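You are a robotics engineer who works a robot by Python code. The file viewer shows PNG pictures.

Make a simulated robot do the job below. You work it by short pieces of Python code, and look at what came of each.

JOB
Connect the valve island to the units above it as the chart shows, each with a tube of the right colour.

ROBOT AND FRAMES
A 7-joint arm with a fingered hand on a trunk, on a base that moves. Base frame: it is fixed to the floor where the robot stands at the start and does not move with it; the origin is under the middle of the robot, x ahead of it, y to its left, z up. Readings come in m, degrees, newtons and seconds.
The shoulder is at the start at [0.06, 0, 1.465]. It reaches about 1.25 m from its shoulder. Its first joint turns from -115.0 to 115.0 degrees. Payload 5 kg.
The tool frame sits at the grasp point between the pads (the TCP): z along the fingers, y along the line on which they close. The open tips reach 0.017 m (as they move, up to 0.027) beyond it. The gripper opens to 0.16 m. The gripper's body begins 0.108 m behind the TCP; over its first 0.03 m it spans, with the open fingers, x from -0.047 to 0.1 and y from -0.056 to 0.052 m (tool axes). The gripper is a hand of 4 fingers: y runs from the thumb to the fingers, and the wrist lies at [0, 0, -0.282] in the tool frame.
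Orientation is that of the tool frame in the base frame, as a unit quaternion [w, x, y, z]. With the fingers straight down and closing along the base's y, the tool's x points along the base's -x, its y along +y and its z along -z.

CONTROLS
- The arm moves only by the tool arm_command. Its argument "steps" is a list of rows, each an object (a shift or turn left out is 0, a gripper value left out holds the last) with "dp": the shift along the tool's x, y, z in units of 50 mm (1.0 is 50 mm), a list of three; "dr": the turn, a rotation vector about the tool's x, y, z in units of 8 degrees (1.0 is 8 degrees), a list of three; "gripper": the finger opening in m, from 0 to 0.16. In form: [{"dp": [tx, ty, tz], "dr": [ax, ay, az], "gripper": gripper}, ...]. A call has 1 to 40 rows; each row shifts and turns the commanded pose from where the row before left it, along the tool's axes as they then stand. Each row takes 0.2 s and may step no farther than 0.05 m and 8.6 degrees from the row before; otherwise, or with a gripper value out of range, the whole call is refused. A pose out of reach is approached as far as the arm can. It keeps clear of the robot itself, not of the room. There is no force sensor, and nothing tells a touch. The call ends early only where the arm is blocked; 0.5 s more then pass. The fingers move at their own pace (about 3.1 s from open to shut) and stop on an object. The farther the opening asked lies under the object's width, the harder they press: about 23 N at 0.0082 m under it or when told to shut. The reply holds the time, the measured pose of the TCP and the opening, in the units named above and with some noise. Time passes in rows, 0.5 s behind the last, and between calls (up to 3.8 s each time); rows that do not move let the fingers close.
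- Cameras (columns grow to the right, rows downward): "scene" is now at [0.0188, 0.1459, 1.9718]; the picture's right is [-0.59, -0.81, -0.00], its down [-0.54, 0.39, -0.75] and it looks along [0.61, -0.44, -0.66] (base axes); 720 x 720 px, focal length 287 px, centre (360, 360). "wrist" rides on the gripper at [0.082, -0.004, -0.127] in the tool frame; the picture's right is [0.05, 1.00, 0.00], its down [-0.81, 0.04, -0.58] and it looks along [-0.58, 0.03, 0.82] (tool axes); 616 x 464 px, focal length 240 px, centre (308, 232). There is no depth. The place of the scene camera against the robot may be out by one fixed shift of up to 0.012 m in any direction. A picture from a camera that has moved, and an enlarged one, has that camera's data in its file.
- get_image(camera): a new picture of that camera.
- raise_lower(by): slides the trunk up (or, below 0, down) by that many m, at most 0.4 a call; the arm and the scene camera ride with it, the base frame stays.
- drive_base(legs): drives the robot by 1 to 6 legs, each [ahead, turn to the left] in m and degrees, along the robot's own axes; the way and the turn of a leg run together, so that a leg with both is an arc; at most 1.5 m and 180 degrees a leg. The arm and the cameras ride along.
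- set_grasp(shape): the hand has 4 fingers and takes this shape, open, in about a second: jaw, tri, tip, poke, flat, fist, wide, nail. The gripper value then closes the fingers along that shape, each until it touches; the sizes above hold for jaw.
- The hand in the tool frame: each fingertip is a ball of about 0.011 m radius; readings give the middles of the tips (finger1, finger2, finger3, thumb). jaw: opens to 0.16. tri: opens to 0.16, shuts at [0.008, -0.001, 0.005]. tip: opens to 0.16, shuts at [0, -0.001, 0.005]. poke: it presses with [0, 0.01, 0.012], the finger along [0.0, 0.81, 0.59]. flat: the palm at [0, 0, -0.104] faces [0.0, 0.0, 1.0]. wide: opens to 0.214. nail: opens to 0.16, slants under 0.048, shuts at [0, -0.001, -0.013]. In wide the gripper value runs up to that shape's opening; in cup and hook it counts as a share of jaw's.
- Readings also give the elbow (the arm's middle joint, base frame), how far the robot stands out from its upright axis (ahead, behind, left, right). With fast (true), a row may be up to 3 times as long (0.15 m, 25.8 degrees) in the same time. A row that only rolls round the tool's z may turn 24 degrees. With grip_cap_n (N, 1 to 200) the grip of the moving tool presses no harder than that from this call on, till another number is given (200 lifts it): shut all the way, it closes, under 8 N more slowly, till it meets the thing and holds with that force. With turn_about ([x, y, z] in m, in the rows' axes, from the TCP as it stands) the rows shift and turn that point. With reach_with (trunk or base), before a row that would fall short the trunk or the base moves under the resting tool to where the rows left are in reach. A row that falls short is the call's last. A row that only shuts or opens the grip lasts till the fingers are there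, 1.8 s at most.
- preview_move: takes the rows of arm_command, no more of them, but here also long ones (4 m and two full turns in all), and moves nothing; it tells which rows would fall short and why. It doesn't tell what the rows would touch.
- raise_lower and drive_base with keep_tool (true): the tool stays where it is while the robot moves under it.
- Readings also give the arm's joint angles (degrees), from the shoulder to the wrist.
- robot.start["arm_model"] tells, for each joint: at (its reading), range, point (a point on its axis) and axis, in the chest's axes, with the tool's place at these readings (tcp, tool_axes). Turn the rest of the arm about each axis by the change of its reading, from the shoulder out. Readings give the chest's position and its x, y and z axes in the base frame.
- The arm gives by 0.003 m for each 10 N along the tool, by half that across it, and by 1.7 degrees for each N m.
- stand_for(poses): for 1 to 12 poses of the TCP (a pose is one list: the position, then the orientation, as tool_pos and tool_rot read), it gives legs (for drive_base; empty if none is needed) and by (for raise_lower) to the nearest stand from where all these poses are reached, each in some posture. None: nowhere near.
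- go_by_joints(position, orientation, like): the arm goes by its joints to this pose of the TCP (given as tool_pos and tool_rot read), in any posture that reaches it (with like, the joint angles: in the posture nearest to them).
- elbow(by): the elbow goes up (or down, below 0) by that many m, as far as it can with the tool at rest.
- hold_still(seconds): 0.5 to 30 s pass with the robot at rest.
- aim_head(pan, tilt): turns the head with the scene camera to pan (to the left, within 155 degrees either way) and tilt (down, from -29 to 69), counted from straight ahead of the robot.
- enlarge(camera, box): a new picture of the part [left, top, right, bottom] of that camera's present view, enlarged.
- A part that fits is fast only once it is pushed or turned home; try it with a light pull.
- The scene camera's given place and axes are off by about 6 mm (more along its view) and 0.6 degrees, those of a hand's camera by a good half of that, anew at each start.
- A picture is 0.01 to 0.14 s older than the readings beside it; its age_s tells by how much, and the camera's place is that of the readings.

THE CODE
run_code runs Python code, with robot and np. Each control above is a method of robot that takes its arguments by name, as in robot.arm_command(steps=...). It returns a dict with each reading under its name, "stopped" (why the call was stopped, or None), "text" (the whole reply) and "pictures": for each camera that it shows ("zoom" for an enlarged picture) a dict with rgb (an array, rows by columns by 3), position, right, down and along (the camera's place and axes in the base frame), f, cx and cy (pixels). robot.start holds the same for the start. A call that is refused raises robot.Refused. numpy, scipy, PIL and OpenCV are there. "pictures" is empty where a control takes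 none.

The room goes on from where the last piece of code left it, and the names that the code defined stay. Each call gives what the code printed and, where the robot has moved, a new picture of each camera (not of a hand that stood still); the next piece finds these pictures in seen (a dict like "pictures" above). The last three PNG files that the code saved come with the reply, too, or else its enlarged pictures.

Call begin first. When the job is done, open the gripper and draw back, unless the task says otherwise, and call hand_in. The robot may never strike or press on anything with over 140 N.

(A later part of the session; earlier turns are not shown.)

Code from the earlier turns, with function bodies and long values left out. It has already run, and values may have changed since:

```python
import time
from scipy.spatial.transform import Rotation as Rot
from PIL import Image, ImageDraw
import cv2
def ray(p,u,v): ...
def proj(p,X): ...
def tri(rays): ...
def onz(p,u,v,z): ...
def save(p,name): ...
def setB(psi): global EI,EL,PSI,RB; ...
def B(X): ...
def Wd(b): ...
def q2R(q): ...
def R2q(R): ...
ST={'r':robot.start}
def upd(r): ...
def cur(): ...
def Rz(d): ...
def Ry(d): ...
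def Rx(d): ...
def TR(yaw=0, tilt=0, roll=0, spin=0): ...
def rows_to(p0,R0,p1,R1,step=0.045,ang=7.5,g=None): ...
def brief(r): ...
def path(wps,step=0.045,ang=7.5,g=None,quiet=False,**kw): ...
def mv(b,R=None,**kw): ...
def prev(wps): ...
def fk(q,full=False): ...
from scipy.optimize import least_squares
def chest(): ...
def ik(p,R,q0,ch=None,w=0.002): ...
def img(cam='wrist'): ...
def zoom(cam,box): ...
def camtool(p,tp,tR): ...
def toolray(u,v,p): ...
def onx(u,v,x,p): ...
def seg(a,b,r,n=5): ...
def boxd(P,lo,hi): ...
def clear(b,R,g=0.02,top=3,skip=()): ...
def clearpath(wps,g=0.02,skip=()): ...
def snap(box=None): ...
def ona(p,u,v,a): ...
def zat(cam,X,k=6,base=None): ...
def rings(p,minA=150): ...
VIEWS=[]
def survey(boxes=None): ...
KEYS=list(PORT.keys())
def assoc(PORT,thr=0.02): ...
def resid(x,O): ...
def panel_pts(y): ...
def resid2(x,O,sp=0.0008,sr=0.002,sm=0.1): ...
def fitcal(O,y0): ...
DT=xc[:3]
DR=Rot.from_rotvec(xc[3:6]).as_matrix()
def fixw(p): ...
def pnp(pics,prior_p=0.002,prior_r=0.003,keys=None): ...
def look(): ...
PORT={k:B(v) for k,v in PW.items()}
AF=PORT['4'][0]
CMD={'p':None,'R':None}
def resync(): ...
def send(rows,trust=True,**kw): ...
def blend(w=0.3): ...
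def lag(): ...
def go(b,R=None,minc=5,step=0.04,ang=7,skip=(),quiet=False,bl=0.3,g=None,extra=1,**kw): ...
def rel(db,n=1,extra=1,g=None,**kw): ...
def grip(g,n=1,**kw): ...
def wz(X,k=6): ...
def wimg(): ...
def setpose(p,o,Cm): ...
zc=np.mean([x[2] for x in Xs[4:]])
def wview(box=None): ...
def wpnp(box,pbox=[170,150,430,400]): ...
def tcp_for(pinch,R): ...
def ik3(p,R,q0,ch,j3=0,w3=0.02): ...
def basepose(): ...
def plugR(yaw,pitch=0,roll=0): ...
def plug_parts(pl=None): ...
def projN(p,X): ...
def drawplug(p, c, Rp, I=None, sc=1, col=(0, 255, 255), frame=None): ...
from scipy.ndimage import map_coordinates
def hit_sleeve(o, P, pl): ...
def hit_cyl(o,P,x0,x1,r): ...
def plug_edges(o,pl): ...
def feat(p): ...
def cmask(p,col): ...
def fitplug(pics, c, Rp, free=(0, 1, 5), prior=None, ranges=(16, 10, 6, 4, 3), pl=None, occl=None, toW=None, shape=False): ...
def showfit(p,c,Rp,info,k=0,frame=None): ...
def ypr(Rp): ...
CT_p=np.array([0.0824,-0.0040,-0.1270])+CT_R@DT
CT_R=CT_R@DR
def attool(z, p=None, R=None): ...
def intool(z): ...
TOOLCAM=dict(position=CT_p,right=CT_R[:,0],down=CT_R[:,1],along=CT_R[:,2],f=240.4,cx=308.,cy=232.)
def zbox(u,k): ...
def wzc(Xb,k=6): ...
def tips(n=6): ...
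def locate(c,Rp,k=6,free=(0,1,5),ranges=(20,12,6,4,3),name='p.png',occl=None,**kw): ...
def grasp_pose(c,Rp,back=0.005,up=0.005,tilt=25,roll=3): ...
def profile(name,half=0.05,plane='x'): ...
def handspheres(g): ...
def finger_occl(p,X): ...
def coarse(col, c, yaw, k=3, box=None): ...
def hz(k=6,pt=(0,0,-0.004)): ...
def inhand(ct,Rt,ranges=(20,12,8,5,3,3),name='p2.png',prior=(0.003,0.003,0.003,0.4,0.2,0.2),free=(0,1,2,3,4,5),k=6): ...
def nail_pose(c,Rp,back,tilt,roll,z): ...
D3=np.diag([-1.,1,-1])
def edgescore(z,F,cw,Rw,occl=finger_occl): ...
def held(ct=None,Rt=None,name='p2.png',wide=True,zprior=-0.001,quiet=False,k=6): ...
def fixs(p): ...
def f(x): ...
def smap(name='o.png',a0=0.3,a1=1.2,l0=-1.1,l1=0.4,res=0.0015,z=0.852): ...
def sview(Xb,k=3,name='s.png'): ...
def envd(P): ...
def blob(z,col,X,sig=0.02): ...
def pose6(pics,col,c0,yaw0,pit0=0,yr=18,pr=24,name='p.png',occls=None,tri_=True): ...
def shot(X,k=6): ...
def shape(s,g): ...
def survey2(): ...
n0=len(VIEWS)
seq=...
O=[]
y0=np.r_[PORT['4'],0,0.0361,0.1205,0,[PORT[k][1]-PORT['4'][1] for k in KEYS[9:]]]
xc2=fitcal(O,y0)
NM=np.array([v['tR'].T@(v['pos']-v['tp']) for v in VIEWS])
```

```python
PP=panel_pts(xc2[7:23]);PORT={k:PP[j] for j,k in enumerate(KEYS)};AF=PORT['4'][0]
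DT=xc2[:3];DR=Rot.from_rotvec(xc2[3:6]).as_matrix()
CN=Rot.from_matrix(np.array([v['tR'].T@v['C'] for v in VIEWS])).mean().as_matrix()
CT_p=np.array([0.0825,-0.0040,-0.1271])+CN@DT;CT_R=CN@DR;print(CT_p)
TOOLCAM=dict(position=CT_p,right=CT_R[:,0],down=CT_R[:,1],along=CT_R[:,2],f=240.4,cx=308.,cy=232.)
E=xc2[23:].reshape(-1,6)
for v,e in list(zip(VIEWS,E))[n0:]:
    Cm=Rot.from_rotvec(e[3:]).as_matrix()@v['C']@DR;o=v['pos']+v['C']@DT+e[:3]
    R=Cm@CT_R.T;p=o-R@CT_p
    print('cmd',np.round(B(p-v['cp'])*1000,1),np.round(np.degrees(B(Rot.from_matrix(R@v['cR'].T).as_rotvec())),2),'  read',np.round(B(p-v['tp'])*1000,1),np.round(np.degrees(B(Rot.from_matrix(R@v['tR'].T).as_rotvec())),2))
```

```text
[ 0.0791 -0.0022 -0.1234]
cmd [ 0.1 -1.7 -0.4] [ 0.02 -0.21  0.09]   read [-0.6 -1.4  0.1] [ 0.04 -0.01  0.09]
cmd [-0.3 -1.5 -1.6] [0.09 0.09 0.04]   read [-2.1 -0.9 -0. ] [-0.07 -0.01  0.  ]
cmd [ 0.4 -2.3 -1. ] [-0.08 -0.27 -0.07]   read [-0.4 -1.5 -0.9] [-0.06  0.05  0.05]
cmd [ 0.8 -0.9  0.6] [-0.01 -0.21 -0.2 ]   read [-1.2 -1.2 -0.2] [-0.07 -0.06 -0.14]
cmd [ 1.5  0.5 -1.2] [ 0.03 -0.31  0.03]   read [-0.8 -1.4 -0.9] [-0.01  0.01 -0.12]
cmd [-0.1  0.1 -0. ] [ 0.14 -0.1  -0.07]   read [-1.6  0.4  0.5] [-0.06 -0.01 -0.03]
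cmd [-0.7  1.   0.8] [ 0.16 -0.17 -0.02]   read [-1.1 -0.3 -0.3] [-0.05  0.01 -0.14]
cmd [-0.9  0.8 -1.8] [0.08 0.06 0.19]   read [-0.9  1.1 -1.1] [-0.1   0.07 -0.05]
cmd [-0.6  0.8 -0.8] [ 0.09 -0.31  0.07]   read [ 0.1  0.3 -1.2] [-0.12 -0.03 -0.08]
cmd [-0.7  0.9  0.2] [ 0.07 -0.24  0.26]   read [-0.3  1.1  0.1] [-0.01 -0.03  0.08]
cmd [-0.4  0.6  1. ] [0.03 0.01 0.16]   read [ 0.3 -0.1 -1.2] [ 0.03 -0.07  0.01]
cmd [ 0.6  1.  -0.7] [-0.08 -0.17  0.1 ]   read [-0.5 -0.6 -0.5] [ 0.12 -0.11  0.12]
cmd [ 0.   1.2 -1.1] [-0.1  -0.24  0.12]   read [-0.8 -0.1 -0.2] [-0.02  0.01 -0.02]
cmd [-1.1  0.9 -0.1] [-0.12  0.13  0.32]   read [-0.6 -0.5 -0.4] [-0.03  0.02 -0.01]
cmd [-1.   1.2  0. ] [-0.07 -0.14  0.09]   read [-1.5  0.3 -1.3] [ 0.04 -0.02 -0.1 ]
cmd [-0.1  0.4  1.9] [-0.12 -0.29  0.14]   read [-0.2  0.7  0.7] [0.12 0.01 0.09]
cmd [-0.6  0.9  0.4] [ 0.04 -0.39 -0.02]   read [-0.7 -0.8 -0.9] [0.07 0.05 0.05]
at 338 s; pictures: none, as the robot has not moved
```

```python
PL=dict(h=0.013,Rc=0.0075,sl=0.014,sr=0.003,fl=0.006,fr=0.0043,rho=0.0004)
_pe=plug_edges
def plug_edges(o,pl):
    P,T,K=_pe(o,pl);rho=pl.get('rho',0)
    m=(K==0)|(K==3)
    if rho and m.any():
        Q=P[m].copy();core=Q.copy();core[:,1:]*=1-rho/(pl['Rc']*0.866)
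        end=np.abs(np.abs(Q[:,0])-pl['h'])<1e-6;core[end,0]-=np.sign(Q[end,0])*rho
        v=Q-o;v/=np.linalg.norm(v,axis=1)[:,None];n=np.cross(T[m],v);n/=np.linalg.norm(n,axis=1)[:,None]
        out=Q-core;n*=np.sign((n*out).sum(1))[:,None];out/=np.linalg.norm(out,axis=1)[:,None]
        P=P.copy();P[m]=core+rho*np.where((K[m]==0)[:,None],n,out)
    return P,T,K
def featlin(p): return cv2.GaussianBlur(np.asarray(p['rgb']).astype(np.float32),(0,0),0.6)
def fitplug(pics,c,Rp,free=(0,1,5),prior=None,ranges=(16,10,6,4,3),pl=None,occl=None,voff=0.0012,cprior=None):
    pl=dict(pl or PL);free=list(free);c0=np.array(c,float);R0=Rp.copy();nf=len(free);nv=len(pics)-1
    for p in pics:
        if '_F' not in p: p['_F']=feat(p);p['_L']=featlin(p)
    prior=np.array(prior if prior is not None else [0.01,0.01,0.01,0.5,0.3,0.3])
    def pose(x):
        e=np.zeros(6);e[free]=x[:nf]
        return c0+e[:3],Rz(np.degrees(e[5]))@R0@Rot.from_rotvec([0,e[4],0]).as_matrix()@Rot.from_rotvec([e[3],0,0]).as_matrix()
    off=lambda x,i:x[nf+3*i:nf+3*i+3] if i<nv else np.zeros(3)   # last view is the reference
    x=np.zeros(nf+3*nv)
    for rg in ranges:
        c,Rp=pose(x);M=[]
        for i,p in enumerate(pics):
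            ci=c+off(x,i);Fi=p['_F']
            o=Rp.T@(B(p['position'])-ci);P,T,K=plug_edges(o,pl)
            u=projN(p,Wd(ci+P@Rp.T));t=projN(p,Wd(ci+(P+T*1e-4)@Rp.T))-u;t/=np.linalg.norm(t,axis=1)[:,None]+1e-12;n=np.stack([-t[:,1],t[:,0]],1)
            keep=(u[:,0]>3)&(u[:,1]>3)&(u[:,0]<Fi.shape[1]-3)&(u[:,1]<Fi.shape[0]-3)
            if occl is not None: keep&=~occl(p,Wd(ci+P@Rp.T))
            if rg>6: keep&=K!=3
            P,K,u,t,n=P[keep],K[keep],u[keep],t[keep],n[keep]
            s=np.arange(-rg-1,rg+1.01,0.5)
            def prof(Fi,u,s):
                G=0
                for dt in(-2,0,2):
                    xy=u[:,None]+n[:,None]*s[None,:,None]+t[:,None]*dt-0.5
                    G=G+np.stack([map_coordinates(Fi[...,k],[xy[...,1],xy[...,0]],order=1,mode='nearest') for k in range(3)],-1)/3
                return np.linalg.norm(G[:,4:]-G[:,:-4],axis=-1)/2
            g=prof(Fi,u,s);ss=s[2:-2]
            j=np.argmax(g*np.exp(-0.5*(ss/rg)**2),1);gm=g[np.arange(len(j)),j]
            ok=(j>0)&(j<len(ss)-1)&(gm>0.012);q=u+n*ss[j][:,None]
            if rg<=4 and len(q):
                s2=np.arange(-2.5,2.51,0.5);g2=prof(p['_L'],q,s2);w2=np.maximum(g2-0.6*g2.max(1,keepdims=True),0)+1e-9
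                q=q+n*((w2*s2[2:-2]).sum(1)/w2.sum(1))[:,None]
            w=np.clip(gm/0.08,0.15,1)*np.where(K==3,0.25,np.where(K==2,0.5,1))
            M.append((p,P[ok],q[ok],n[ok],w[ok],K[ok]))
        def f(x):
            c,Rp=pose(x);out=[]
            for i,(p,P,q,n,w,K) in enumerate(M):
                out.append(((projN(p,Wd(c+off(x,i)+P@Rp.T))-q)*n).sum(1)*w)
            return np.concatenate(out)
        fs=max(0.6,rg/4)
        def g_(x):
            r=f(x);r=np.sign(r)*fs*np.sqrt(np.log1p((r/fs)**2))
            pr=np.r_[x[:nf]/prior[free]*1.5,x[nf:]/voff*1.5]
            if cprior is not None: pr=np.r_[pr,cprior(*pose(x))*1.5]
            return np.r_[r,pr]
        x=least_squares(g_,x,x_scale=np.r_[np.array([1e-3]*3+[0.05]*3)[free],[1e-3]*(3*nv)],max_nfev=25).x
    c,Rp=pose(x);res=f(x)
    return c,Rp,dict(n=len(res),inl=float(np.mean(np.abs(res)<1)),med=float(np.median(np.abs(res))),M=M,x=x,off=[off(x,i) for i in range(nv+1)])
def pose6(pics,col,c0,yaw0,pit0=0,yr=18,pr=24,name='p.png'):
    rays=[ray(z,*blob(z,col,c0)) for z in pics];c,e=tri(rays)
    occ=lambda p,X:p['occ'](p,X) if p.get('occ') else np.zeros(len(X),bool)
    sing=[]
    for z,(o,d) in zip(pics,rays):
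        z['_F']=feat(z);z['_L']=featlin(z);Fb=cv2.GaussianBlur(z['_F'],(0,0),2.5)*2.2;ci=B(o+d*((c-o)@d))
        cand=[(edgescore(z,Fb,ci,plugR(y,p,r),occ),y,p,r) for y in np.arange(yaw0-yr,yaw0+yr+1,6) for p in np.arange(pit0-pr,pit0+pr+1,8) for r in (-20,0,20)]
        cand.sort(reverse=True);res=[]
        for s,y,p,r in cand[:4]:
            cc,Rp,info=fitplug([z],ci,plugR(y,p,r),free=(0,1,2,3,4,5),ranges=(16,10,6,4,3),occl=occ,prior=(0.003,0.003,0.003,0.5,0.3,0.3))
            res.append((edgescore(z,z['_F'],cc,Rp,occ),cc,Rp,info))
        res.sort(key=lambda t:-t[0]);sing.append(res[0]);print('  view',res[0][1],ypr(res[0][2]),'score %.2f'%res[0][0])
    # cross-seed with the best orientation
    kb=int(np.argmax([s[0] for s in sing]))
    for i,z in enumerate(pics):
        if i!=kb:
            o,d=rays[i];cc,Rp,info=fitplug([z],B(o+d*((Wd(sing[kb][1])-o)@d)),sing[kb][2],free=(0,1,2,3,4,5),ranges=(16,10,6,4,3),occl=occ,prior=(0.003,0.003,0.003,0.3,0.1,0.1))
            s=edgescore(z,z['_F'],cc,Rp,occ)
            if s>sing[i][0]: sing[i]=(s,cc,Rp,info);print('  view%d again'%i,cc,ypr(Rp),'score %.2f'%s)
    # fuse: last view across its ray, depth from all
    A=np.zeros((3,3));b=np.zeros(3)
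    for i,(z,s) in enumerate(zip(pics,sing)):
        d=s[1]-B(z['position']);d/=np.linalg.norm(d);sl=0.0002 if i==len(pics)-1 else 0.0012
        Wm=(np.eye(3)-np.outer(d,d))/sl**2+np.outer(d,d)/0.0018**2;A+=Wm;b+=Wm@s[1]
    c=np.linalg.solve(A,b);Rp=sing[kb][2]
    print('pose',c,ypr(Rp))
    if name:
        ims=[np.asarray(showfit(z,s[1],s[2],s[3],0))[:,100:516] for z,s in zip(pics,sing)];Image.fromarray(np.hstack(ims)).save(name)
    return c,Rp,min(s[0] for s in sing)
def blend(w=0.3):
    p,R=cur();CMD['p']=CMD['p']+w*(p-CMD['p'])
    CMD['R']=CMD['R']@Rot.from_rotvec(0.25*Rot.from_matrix(CMD['R'].T@R).as_rotvec()).as_matrix()
go([0.72,-0.35,1.12],TR(-20,10,0),g=0.034)
go([0.55,-0.6,1.05],TR(-120,0,0))
go([0.46,-0.64,0.93],TR(-180,0,5))
c0=np.array([0.454,-0.635,0.85]);za=shot(c0)
R=TR(-184,15,30);go(c0-0.04*(RB.T@R)[:,2],R,bl=0,minc=3)
zb=shot(c0);t0=time.time()
c,Rp,s=pose6([za,zb],'yellow',c0,176,-12);print(time.time()-t0)
```

```text
at [ 0.72 -0.35  1.12] lag [-1.5  0.7  1. ] [-0.04 -0.35  0.18] J [11.3, 34.4, 31.6, 109.2, -39.1, 38.2, -24.1] clr ('f3/units', 62.8)
at [ 0.55 -0.6   1.05] lag [1.6 1.5 0.3] [-0.07  0.09 -0.15] J [23.0, 27.9, 10.4, 128.5, -12.2, 24.3, 28.5] clr ('f3/units', 110.6)
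at [ 0.46 -0.64  0.93] lag [ 1.1  2.  -1.2] [ 0.02 -0.   -0.05] J [11.7, 40.2, -7.6, 138.3, 8.9, 0.2, 64.6] clr ('th/bench', 65.2)
at [ 0.4657 -0.6165  0.8835] lag [-0.1  0.8  1.9] [ 0.14 -0.03  0.14] J [-29.7, 60.7, -33.2, 125.6, 9.6, 21.2, 95.4] clr ('th/bench', 8.1)
  view [ 0.4487 -0.6474  0.8468] [177.9 -14.7   3.6] score 0.86
  view [ 0.4454 -0.6457  0.8463] [-163.4  -30.7   16.6] score 0.64
pose [ 0.4462 -0.6454  0.847 ] [177.9 -14.7   3.6]
1.5776374340057373
at 348 s; pictures: scene, wrist, p.png
```

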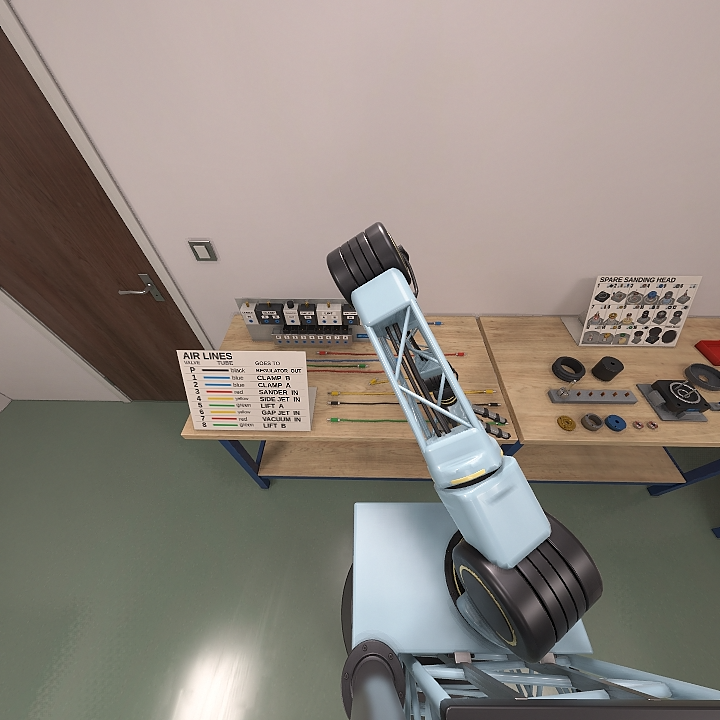

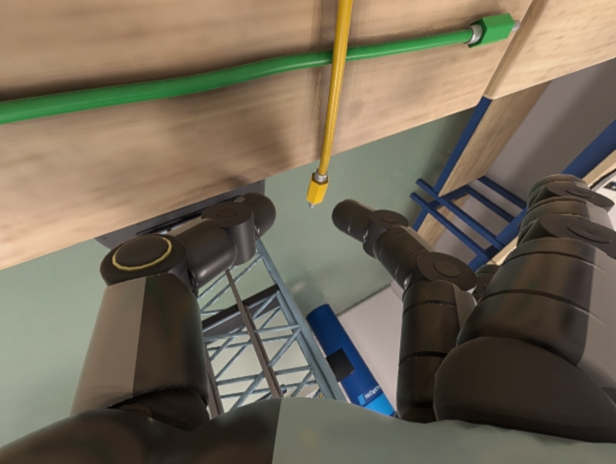

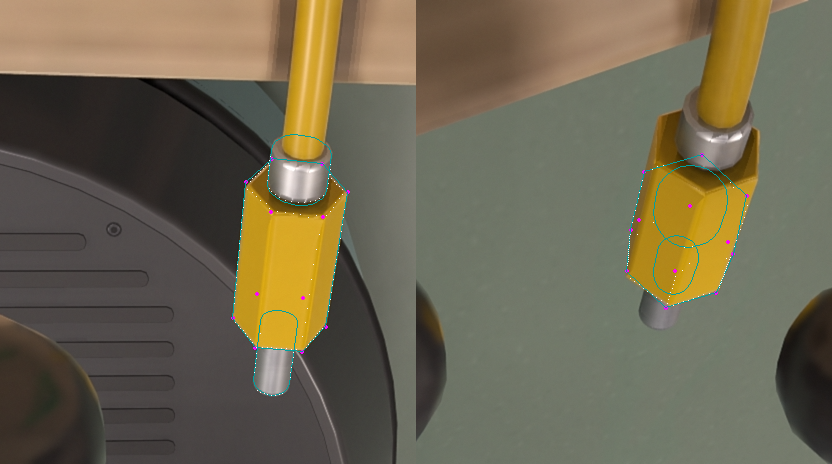

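```python
def occ_(p,X): return p['occ'](p,X) if p.get('occ') else np.zeros(len(X),bool)
def prep(z):
    if '_F' not in z: z['_F']=feat(z);z['_L']=featlin(z)
    if '_D' not in z:
        Fb=cv2.GaussianBlur(z['_F'],(0,0),1.8);gx=cv2.Sobel(Fb,cv2.CV_32F,1,0)/8;gy=cv2.Sobel(Fb,cv2.CV_32F,0,1)/8
        D=[]
        for a in np.radians(np.arange(12)*15):
            g=np.linalg.norm(gx*np.cos(a)+gy*np.sin(a),axis=2)-0.6*np.linalg.norm(-gx*np.sin(a)+gy*np.cos(a),axis=2)
            D.append(cv2.GaussianBlur(np.clip(g/0.035,0,1).astype(np.float32),(0,0),1.5))
        z['_D']=np.array(D)
def seek(z,c,Rs,rad=45,st=3,top=5):
    prep(z);D=z['_D'];H,W=D.shape[1:];sh=np.arange(-rad,rad+1,st);SX,SY=[a.ravel() for a in np.meshgrid(sh,sh)];out=[]
    dep=(Wd(c)-z['position'])@z['along']
    for Rp in Rs:
        o=Rp.T@(B(z['position'])-c);P,T,K=_pe(o,PL);X=Wd(c+P@Rp.T);keep=(K!=3)&~occ_(z,X)
        u=projN(z,X);t=projN(z,Wd(c+(P+T*1e-4)@Rp.T))-u;u,t=u[keep],t[keep]
        bi=np.round((np.degrees(np.arctan2(t[:,0],-t[:,1]))%180)/15).astype(int)%12
        xi=np.clip(u[:,0].astype(int)[:,None]+SX,0,W-1);yi=np.clip(u[:,1].astype(int)[:,None]+SY,0,H-1)
        s=D[bi[:,None],yi,xi].sum(0)/(len(u)+15);j=np.argmax(s)
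        out.append((s[j],c+B(z['right']*SX[j]+z['down']*SY[j])*dep/z['f'],Rp))
    out.sort(key=lambda t:-t[0]);return out[:top]
def refine(z,cands,free=(0,1,2,3,4,5),prior=(0.003,0.003,0.003,0.5,0.3,0.3),cprior=None):
    res=[]
    for s,ci,Ri in cands:
        cc,Rp,info=fitplug([z],ci,Ri,free=free,ranges=(9,6,4,3,3),occl=occ_,prior=prior,cprior=cprior)
        res.append((edgescore(z,z['_F'],cc,Rp,occ_),cc,Rp,info))
    res.sort(key=lambda t:-t[0]);return res[0]
def pose6(pics,col,c0,yaw0,pit0=0,yr=18,pr=24,name='p.png',quiet=False):
    rays=[ray(z,*blob(z,col,c0)) for z in pics];sing=[]
    c=tri(rays)[0] if len(pics)>1 else Wd(c0)
    Rs=[plugR(y,p,r) for y in np.arange(yaw0-yr,yaw0+yr+1,6) for p in np.arange(pit0-pr,pit0+pr+1,6) for r in (-20,0,20)]
    for z,(o,d) in zip(pics,rays):
        ci=B(o+d*((c-o)@d));r=refine(z,seek(z,ci,Rs));sing.append(r)
        if not quiet: print('  view',r[1],ypr(r[2]),'score %.2f'%r[0])
    kb=int(np.argmax([s[0] for s in sing]))
    A=np.zeros((3,3));b=np.zeros(3)
    for i,(z,s) in enumerate(zip(pics,sing)):
        d=s[1]-B(z['position']);d/=np.linalg.norm(d);sl=0.0002 if i==len(pics)-1 else 0.0012
        Wm=(np.eye(3)-np.outer(d,d))/sl**2+np.outer(d,d)/0.0018**2;A+=Wm;b+=Wm@s[1]
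    c=np.linalg.solve(A,b);Rp=sing[kb][2]
    if not quiet: print('pose',c,ypr(Rp))
    if name:
        ims=[np.asarray(showfit(z,s[1],s[2],s[3],0))[:,100:516] for z,s in zip(pics,sing)];Image.fromarray(np.hstack(ims)).save(name)
    return c,Rp,min(s[0] for s in sing)
t0=time.time();c,Rp,s=pose6([za,zb],'yellow',c0,176,-12);print(time.time()-t0)
```

```text
view [ 0.4486 -0.6474  0.8467] [177.9 -14.6   4.2] score 0.86
  view [ 0.4469 -0.6485  0.8434] [177.6 -14.4  -0.1] score 0.84
pose [ 0.4481 -0.6478  0.8446] [177.9 -14.6   4.2]
2.48431658744812
at 348 s; pictures: p.png
```

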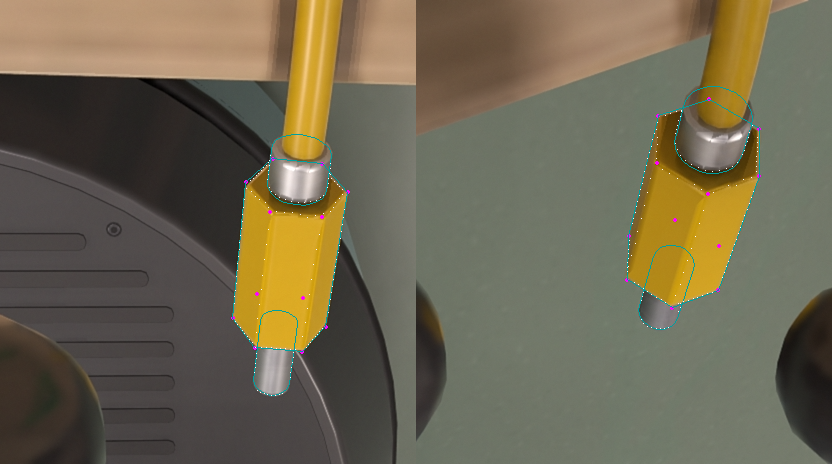

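```python
PIN=np.array([0.0005,-0.001,0.0053])
def tip_pose(c,Rp,tilt=30,back=0.007,rollref=30,dy=0.0):
    y,p,r=ypr(Rp);r=r+30
    while r<rollref-30: r+=60
    while r>=rollref+30: r-=60
    Rq=plugR(y,p,r);R=RB@Rq@Ry(-tilt)@D3
    return c-back*Rq[:,0]-RB.T@R@(PIN+[0,dy,0]),R,r
grip(0.024,2)
for tl in (30,26,22):
    b,R,r_=tip_pose(c,Rp,tl);print(tl,r_,clear(b,R,0.024))
b,R,r_=tip_pose(c,Rp,30)
go(b-0.02*(RB.T@R)[:,2],R,bl=0,minc=-2,step=0.015)
zc=shot(c);c,Rp,s=pose6([za,zb,zc],'yellow',c,178,-14,yr=6,pr=6,name=None)
b,R,r_=tip_pose(c,Rp,30);print(clear(b,R,0.024))
```

```text
30 34.2 [('th/bench', -13.3), ('f2/bench', 17.2), ('palm/bench', 61.2)]
26 34.2 [('th/bench', -11.0), ('f2/bench', 17.1), ('palm/bench', 64.1)]
22 34.2 [('th/bench', -8.6), ('f2/bench', 17.1), ('palm/bench', 66.4)]
Traceback (most recent call last):
  File "code56", line 13, in <module>
    go(b-0.02*(RB.T@R)[:,2],R,bl=0,minc=-2,step=0.015)
    ~~^^^^^^^^^^^^^^^^^^^^^^^^^^^^^^^^^^^^^^^^^^^^^^^^
  File "code20", line 30, in go
    if w[1]<minc: raise Exception('clearance %s'%(w,))
                  ^^^^^^^^^^^^^^^^^^^^^^^^^^^^^^^^^^^^
Exception: clearance ('th/bench', -4.7)
at 349 s; pictures: scene, wrist
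```

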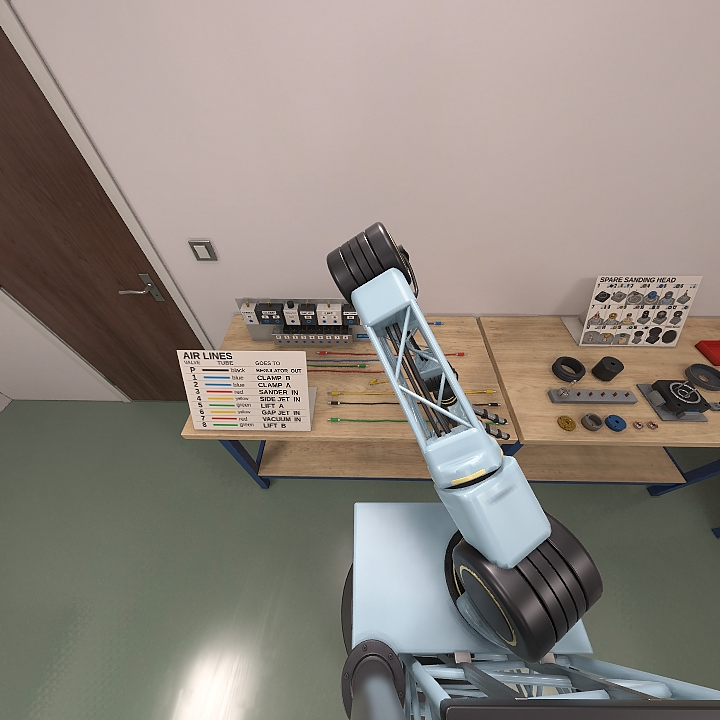

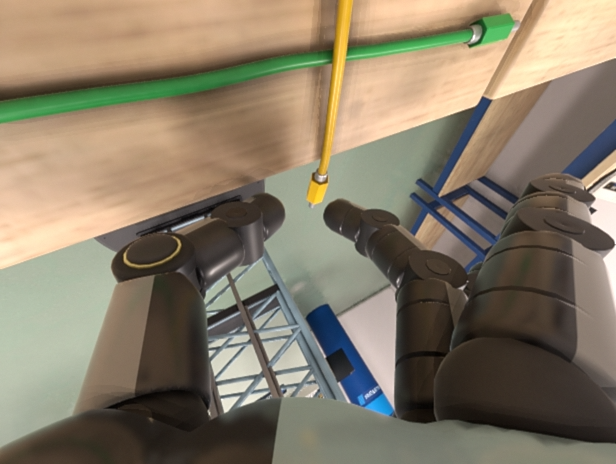

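```python
def tip_pose(c,Rp,tilt=30,back=0.007,roll=None,dy=0.0):
    y,p,r=ypr(Rp)
    Rq=plugR(y,p,roll);R=RB@Rq@Ry(-tilt)@D3
    return c-back*Rq[:,0]-RB.T@R@(PIN+[0,dy,0]),R
for ro in (5,10,15,20):
    b,R=tip_pose(c,Rp,30,roll=ro);print(ro,clear(b,R,0.024))
b,R=tip_pose(c,Rp,30,roll=10)
go(b-0.02*(RB.T@R)[:,2],R,bl=0,minc=0,step=0.015)
zc=shot(c);c,Rp,s=pose6([za,zb,zc],'yellow',c,178,-14,yr=6,pr=6,name=None)
b,R=tip_pose(c,Rp,30,roll=10);go(b,R,bl=0,minc=0,step=0.01)
zd=shot(c);r_=refine(zd,seek(zd,c,[Rp],rad=20));print(r_[0],r_[1],ypr(r_[2]))
I=showfit(zd,r_[1],r_[2],r_[3]);d=ImageDraw.Draw(I)
for t,rr in((ST['r']['fingertips'][1],0.010),(ST['r']['fingertips'][3],0.0115)):
    X=CMD['p']+CMD['R']@np.array(t);u=proj(zd,X);q=rr*zd['f']/np.linalg.norm(X-zd['position']);d.ellipse([u[0]-q,u[1]-q,u[0]+q,u[1]+q],outline=(255,255,0))
I.save('p.png')
```

```text
5 [('th/bench', 4.9), ('f1/bench', 5.6), ('f2/bench', 12.0)]
10 [('th/bench', 2.0), ('f2/bench', 12.8), ('f1/bench', 15.9)]
15 [('th/bench', -0.8), ('f2/bench', 13.6), ('f1/bench', 26.0)]
20 [('th/bench', -3.0), ('f2/bench', 14.4), ('f1/bench', 36.0)]
at [ 0.4612 -0.6454  0.8707] lag [1.5 0.  0.8] [-0.24 -0.07  0.11] J [-4.1, 53.6, -21.0, 125.7, 19.3, 18.3, 67.0] clr ('th/bench', 8.4)
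  view [ 0.4487 -0.6474  0.8469] [177.9 -14.7   4.2] score 0.86
  view [ 0.4475 -0.6483  0.8439] [177.4 -14.2   0.4] score 0.84
  view [ 0.4484 -0.6475  0.8455] [177.8 -14.6   2.2] score 0.83
pose [ 0.4482 -0.6475  0.8454] [177.9 -14.7   4.2]
at [ 0.4559 -0.648   0.8525] lag [ 0.9 -1.3  0.2] [-0.14  0.15  0.08] J [-2.7, 55.7, -19.8, 125.3, 19.7, 16.2, 66.4] clr ('th/bench', 2.4)
0.8251406 [ 0.4482 -0.6463  0.8458] [177.8 -14.6   2.4]
at 351 s; pictures: scene, wrist, p.png
```

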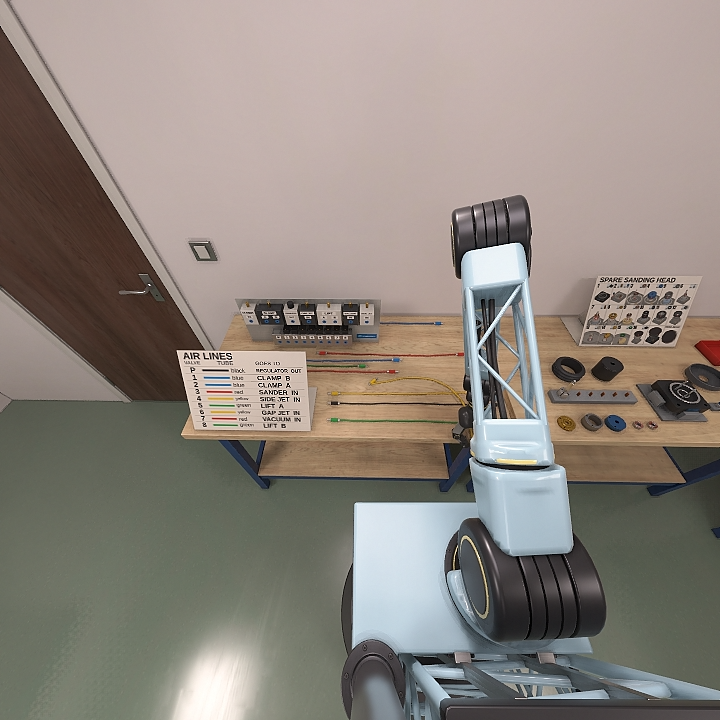

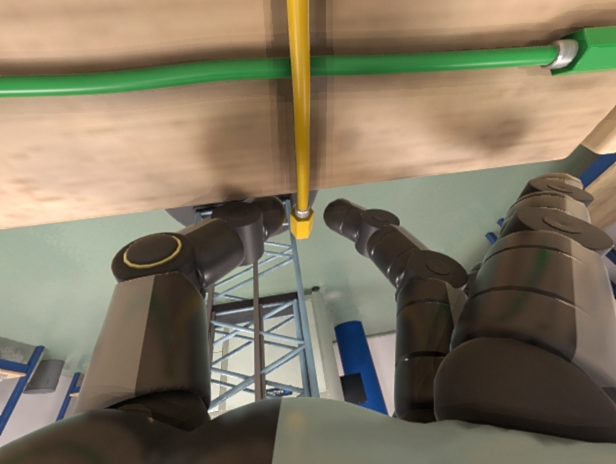

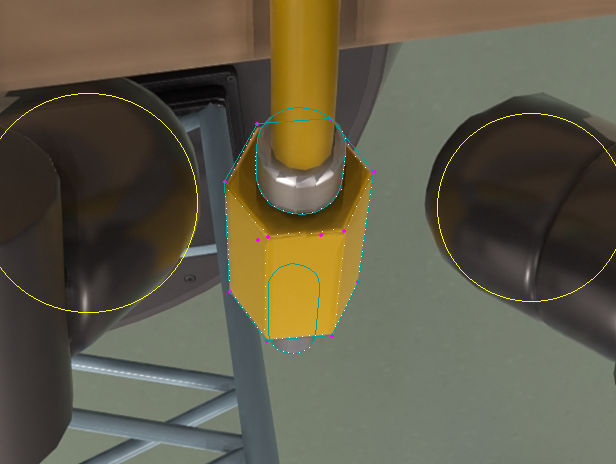

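```python
def held(ct,Rt,name='p2.png',pr=6,yr=0,rr=(0,),rad=24,quiet=False,k=6):
    # plug pose in the tool frame, searched round (ct,Rt)
    cw=B(CMD['p']+CMD['R']@ct);z=shot(cw,k);Q=RB.T@CMD['R']
    y,p,r=ypr(D3@Rt)
    Rs=[Q@D3@plugR(y+dy,p+dp,r+dr) for dp in np.arange(-pr,pr+0.1,3) for dy in np.arange(-yr,yr+0.1,4) for dr in rr]
    piv=CMD['R'].T@(Wd(cw)-CMD['p'])
    sc,cw,Rw,info=refine(z,seek(z,cw,Rs,rad=rad,top=4),prior=(0.002,0.002,0.002,0.4,0.25,0.25))
    if name: showfit(z,cw,Rw,info).save(name)
    ct=CMD['R'].T@(Wd(cw)-CMD['p']);Rt=CMD['R'].T@RB@Rw
    q=Rt.T@(PIN-ct)
    if not quiet: print('held rel',ypr(D3@Rt),'pinch in plug',np.round(q*1000,1),'world',cw,ypr(Rw),'score %.2f'%sc)
    return ct,Rt,z,sc
c,Rp=r_[1],r_[2];ct=CMD['R'].T@(Wd(c)-CMD['p']);Rt=CMD['R'].T@RB@Rp;print(ypr(D3@Rt),Rt.T@(PIN-ct)*1000)
r=grip(0.0,1,grip_cap_n=10);print(r['opening'],r['fingertips'])
ct,Rt,z,sc=held(ct,Rt,'p0.png',pr=9,yr=4,rr=(-20,-10,0,10),rad=45)
r=rel([0,0,0.03],n=3,grip_cap_n=200);print(r['opening'],r['fingertips'])
ct,Rt,z,sc=held(ct,Rt,'p1.png',pr=18,yr=4,rr=(-20,-10,0,10),rad=36)
```

```text
[ -0.1 -29.9  -7.6] [-6.9333  1.2567 -0.4311]
0.0114 [[0.0303, 0.1199, -0.0102], [0.0003, 0.0155, 0.0058], [-0.0292, 0.1195, -0.0099], [0.0003, -0.0191, 0.0042]]
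held rel [  0.1 -29.5 -12.1] pinch in plug [-7.2  0.2 -0.4] world [ 0.4479 -0.6473  0.8458] [177.9 -14.2  -2.2] score 0.79
0.0112 [[0.0302, 0.1025, 0.0025], [0.0003, 0.0155, 0.0058], [-0.0293, 0.1045, 0.001], [-0.0005, -0.0159, 0.0038]]
held rel [ -3.  -28.5 -27.5] pinch in plug [-6.7 -0.5 -1.6] world [ 0.4481 -0.6481  0.8769] [175.  -13.7 -16.7] score 0.79
at 353 s; pictures: scene, wrist, p0.png, p1.png
```

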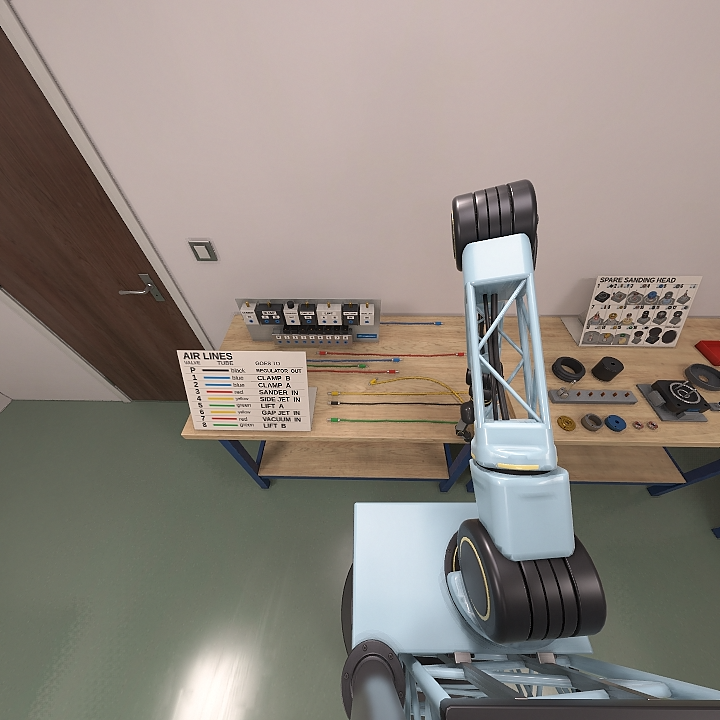

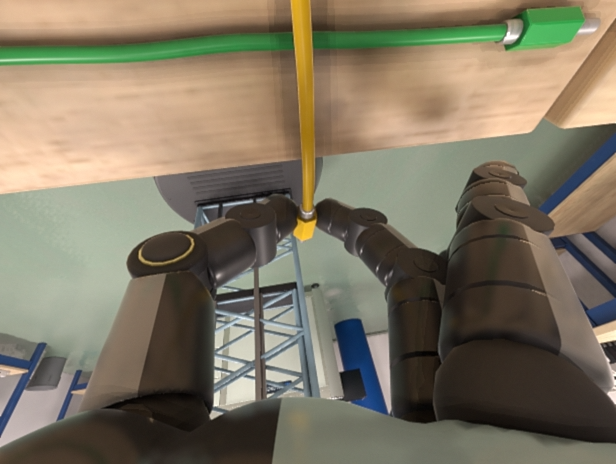

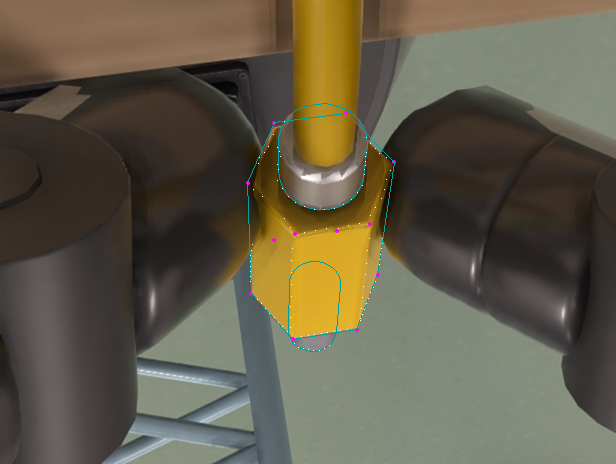

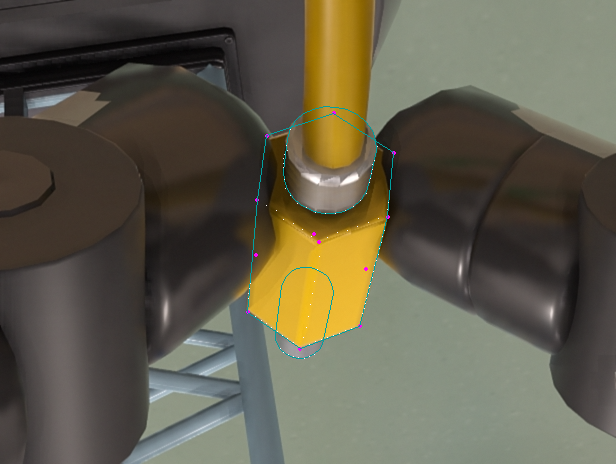

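```python
go([0.48,-0.68,0.99],TR(-150,28,10),step=0.025)
ct,Rt,z,sc=held(ct,Rt,None,pr=24,yr=4,rad=36)
go([0.6,-0.72,1.02],TR(-75,28,20),step=0.025)
ct,Rt,z,sc=held(ct,Rt,None,pr=24,yr=4,rad=36)
go([0.78,-0.58,1.02],TR(0,28,50),step=0.025)
ct,Rt,z,sc=held(ct,Rt,'p0.png',pr=24,yr=4,rad=36)
r=upd(robot.hold_still(seconds=10));print(r['opening'],r['fingertips'])
ct,Rt,z,sc=held(ct,Rt,'p1.png',pr=9,yr=4,rad=36)
z=sview([0.65,-0.5,0.95],2.5)
```

```text
at [ 0.48 -0.68  0.99] lag [-1.2  0.9 -0.1] [-0.15  0.23  0.08] J [-18.1, 46.2, -34.0, 125.3, -2.1, 30.9, 54.9] clr ('th/bench', 29.0)
held rel [ -3.2 -27.9 -28.2] pinch in plug [-7.  -0.6 -1.4] world [ 0.472  -0.6848  0.986 ] [-152.8   -0.4  -16.7] score 0.81
at [ 0.6  -0.72  1.02] lag [ 0.4 -1.6  0.2] [-0.17 -0.31 -0.18] J [-27.0, 49.9, -51.5, 136.4, -35.0, -27.1, 24.7] clr ('th/bench', 125.9)
held rel [ -2.8 -27.1 -29.8] pinch in plug [-7.8 -0.7 -1. ] world [ 0.6038 -0.7297  1.016 ] [-77.7   0.   -8.5] score 0.81
at [ 0.78 -0.58  1.02] lag [-0.5 -0.6  0.4] [ 0.42 -0.03  0.09] J [-0.5, 60.0, -36.7, 104.2, -79.4, -81.5, 7.9] clr ('th/bench', 135.1)
held rel [ -2.6 -27.9 -29.2] pinch in plug [-7.9 -0.6 -0.8] world [ 0.7898 -0.577   1.0169] [-1.5 -1.7 22.1] score 0.74
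0.0107 [[0.0299, 0.1022, 0.0018], [0.0, 0.0137, 0.0055], [-0.03, 0.0937, 0.0048], [-0.0007, -0.0155, 0.0031]]
held rel [ -1.  -34.8 -27.1] pinch in plug [-6.6  1.  -2.8] world [ 0.7888 -0.5785  1.0178] [ 4.7 -4.9 23.7] score 0.74
at 371 s; pictures: scene, wrist, p0.png, p1.png, s.png
```

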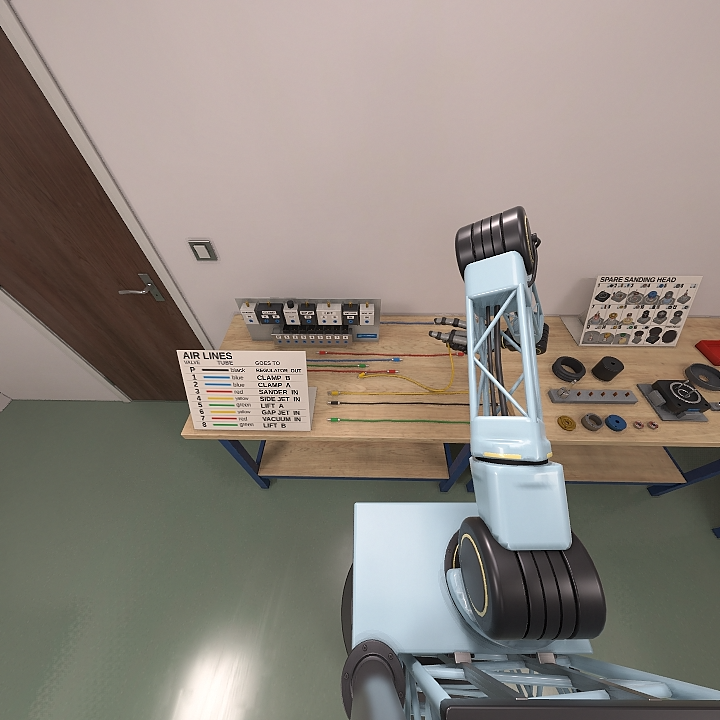

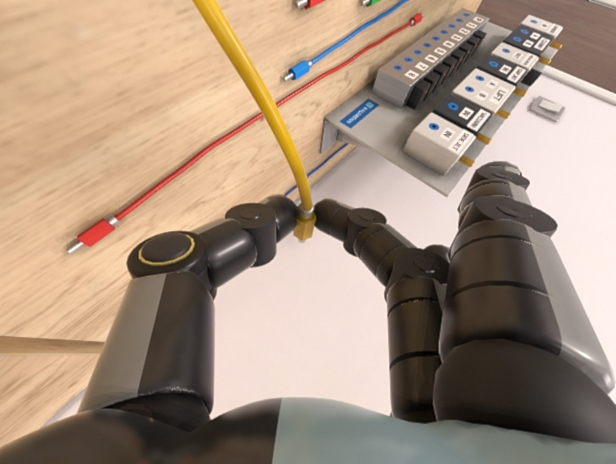

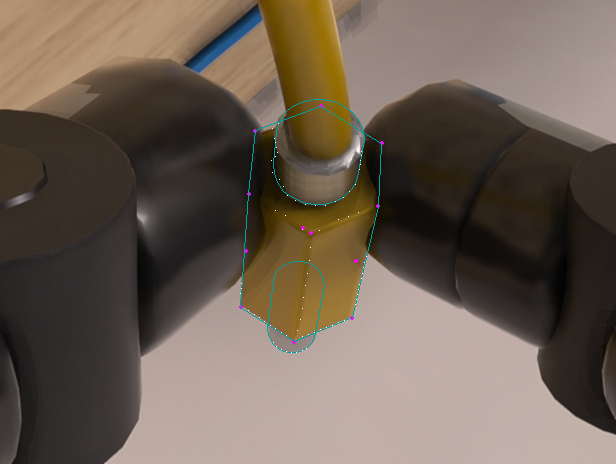

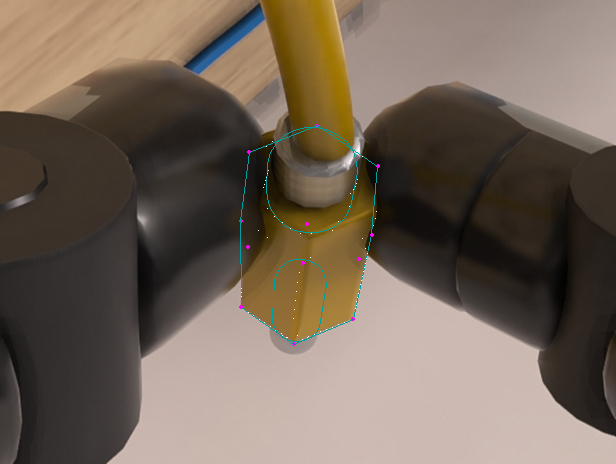

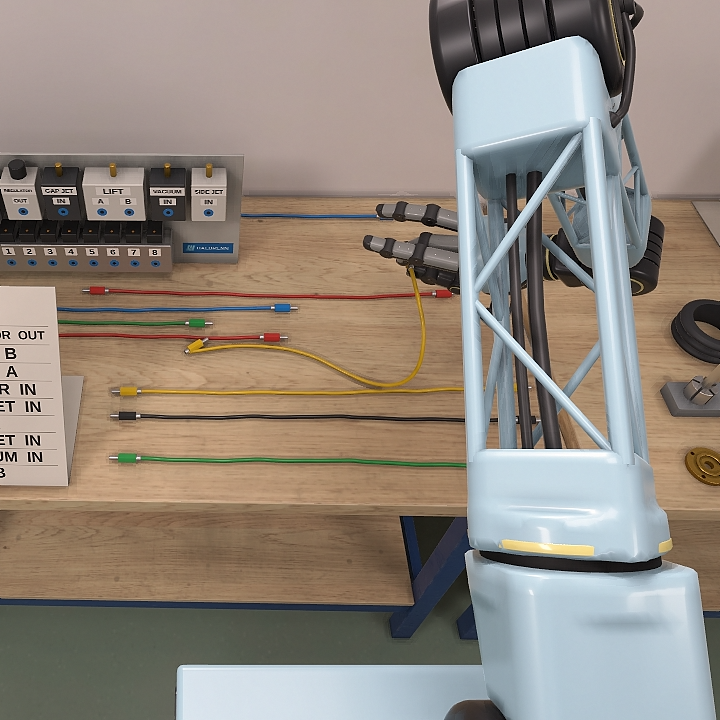

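```python
go([0.74,-0.52,1.2],TR(-45,30,15),step=0.025)
go([0.74,-0.42,1.47],TR(-90,50,0),step=0.02)
r=upd(robot.hold_still(seconds=3))
z=sview([0.74,-0.42,1.1],2)
smap(l0=-1.3,l1=0.0,a0=0.4,a1=1.2,res=0.0012)
```

```text
at [ 0.74 -0.52  1.2 ] lag [-0.3 -0.5  0.4] [ 0.03 -0.23  0.27] J [-51.5, 34.4, -62.5, 122.3, -109.5, -18.2, 78.0] clr ('th/bench', 156.3)
at [ 0.74 -0.42  1.47] lag [-0.8 -0.5 -0. ] [-0.19 -0.1   0.02] J [-59.2, 77.1, -114.1, 77.7, -143.8, -91.0, 146.5] clr ('f1/panel', 201.3)
at 382 s; pictures: scene, wrist, s.png, o.png
```

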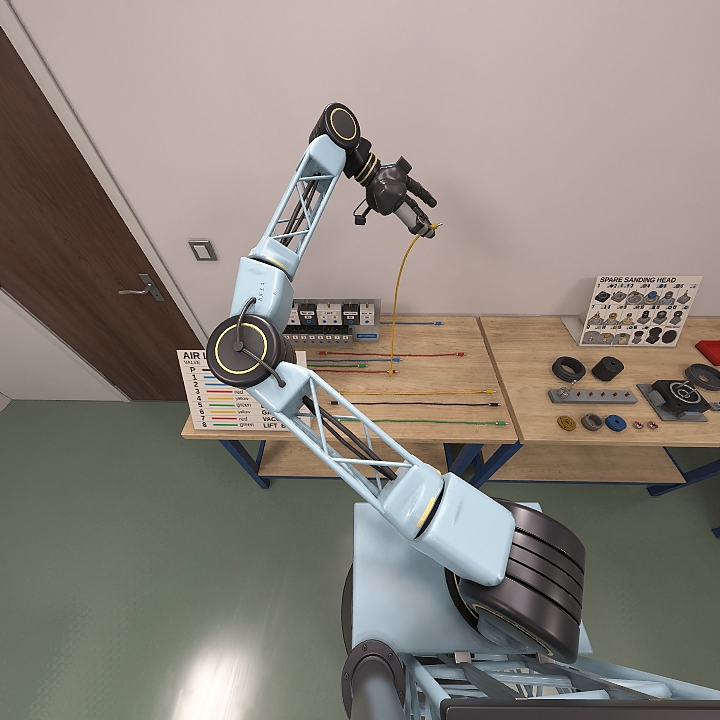

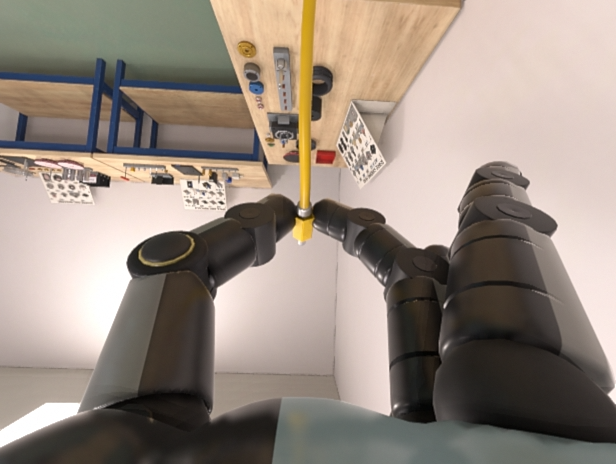

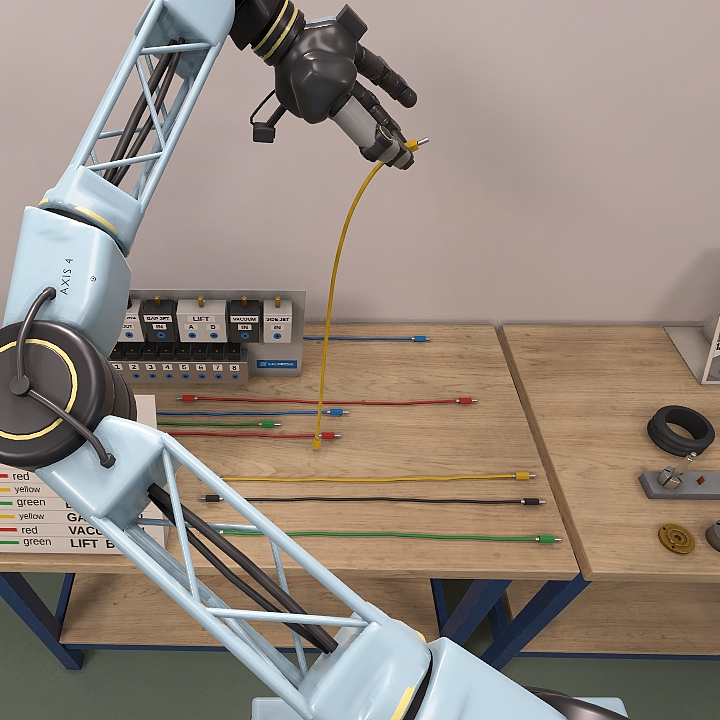

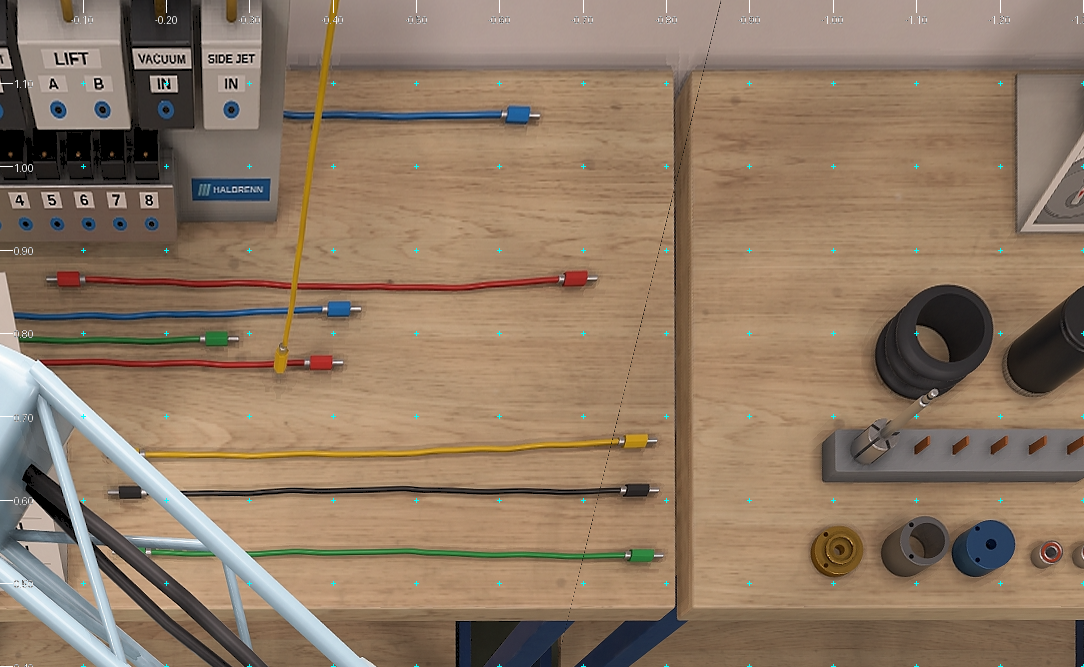

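```python
def arm(): 
    r=ST['r'];print('J',r['joint angles'],'elbow',B(r['elbow']))
arm()
go([0.80,-0.50,1.47],TR(-50,80,0),step=0.02);arm()
go([0.86,-0.52,1.46],TR(-30,95,0),step=0.02);arm()
```

```text
J [-59.2, 77.1, -114.1, 77.8, -143.8, -91.0, 146.4] elbow [ 0.345  -0.0884  1.4452]
at [ 0.8  -0.5   1.47] lag [-0.6  0.3  0.7] [-0.03 -0.02 -0.19] J [-71.7, 80.8, -107.6, 109.6, -128.9, -25.2, 113.6] clr ('f3/wall', 213.8)
J [-71.7, 80.8, -107.6, 109.6, -128.9, -25.2, 113.6] elbow [ 0.2551 -0.0312  1.4023]
at [ 0.86 -0.52  1.46] lag [ 0.9 -0.5  0.8] [-0.24  0.1   0.22] J [-66.0, 53.9, -79.3, 117.6, -141.1, 30.9, 109.4] clr ('f1/wall', 190.1)
J [-66.0, 53.9, -79.3, 117.6, -141.1, 30.9, 109.4] elbow [ 0.2643 -0.1315  1.6028]
at 390 s; pictures: scene, wrist
```

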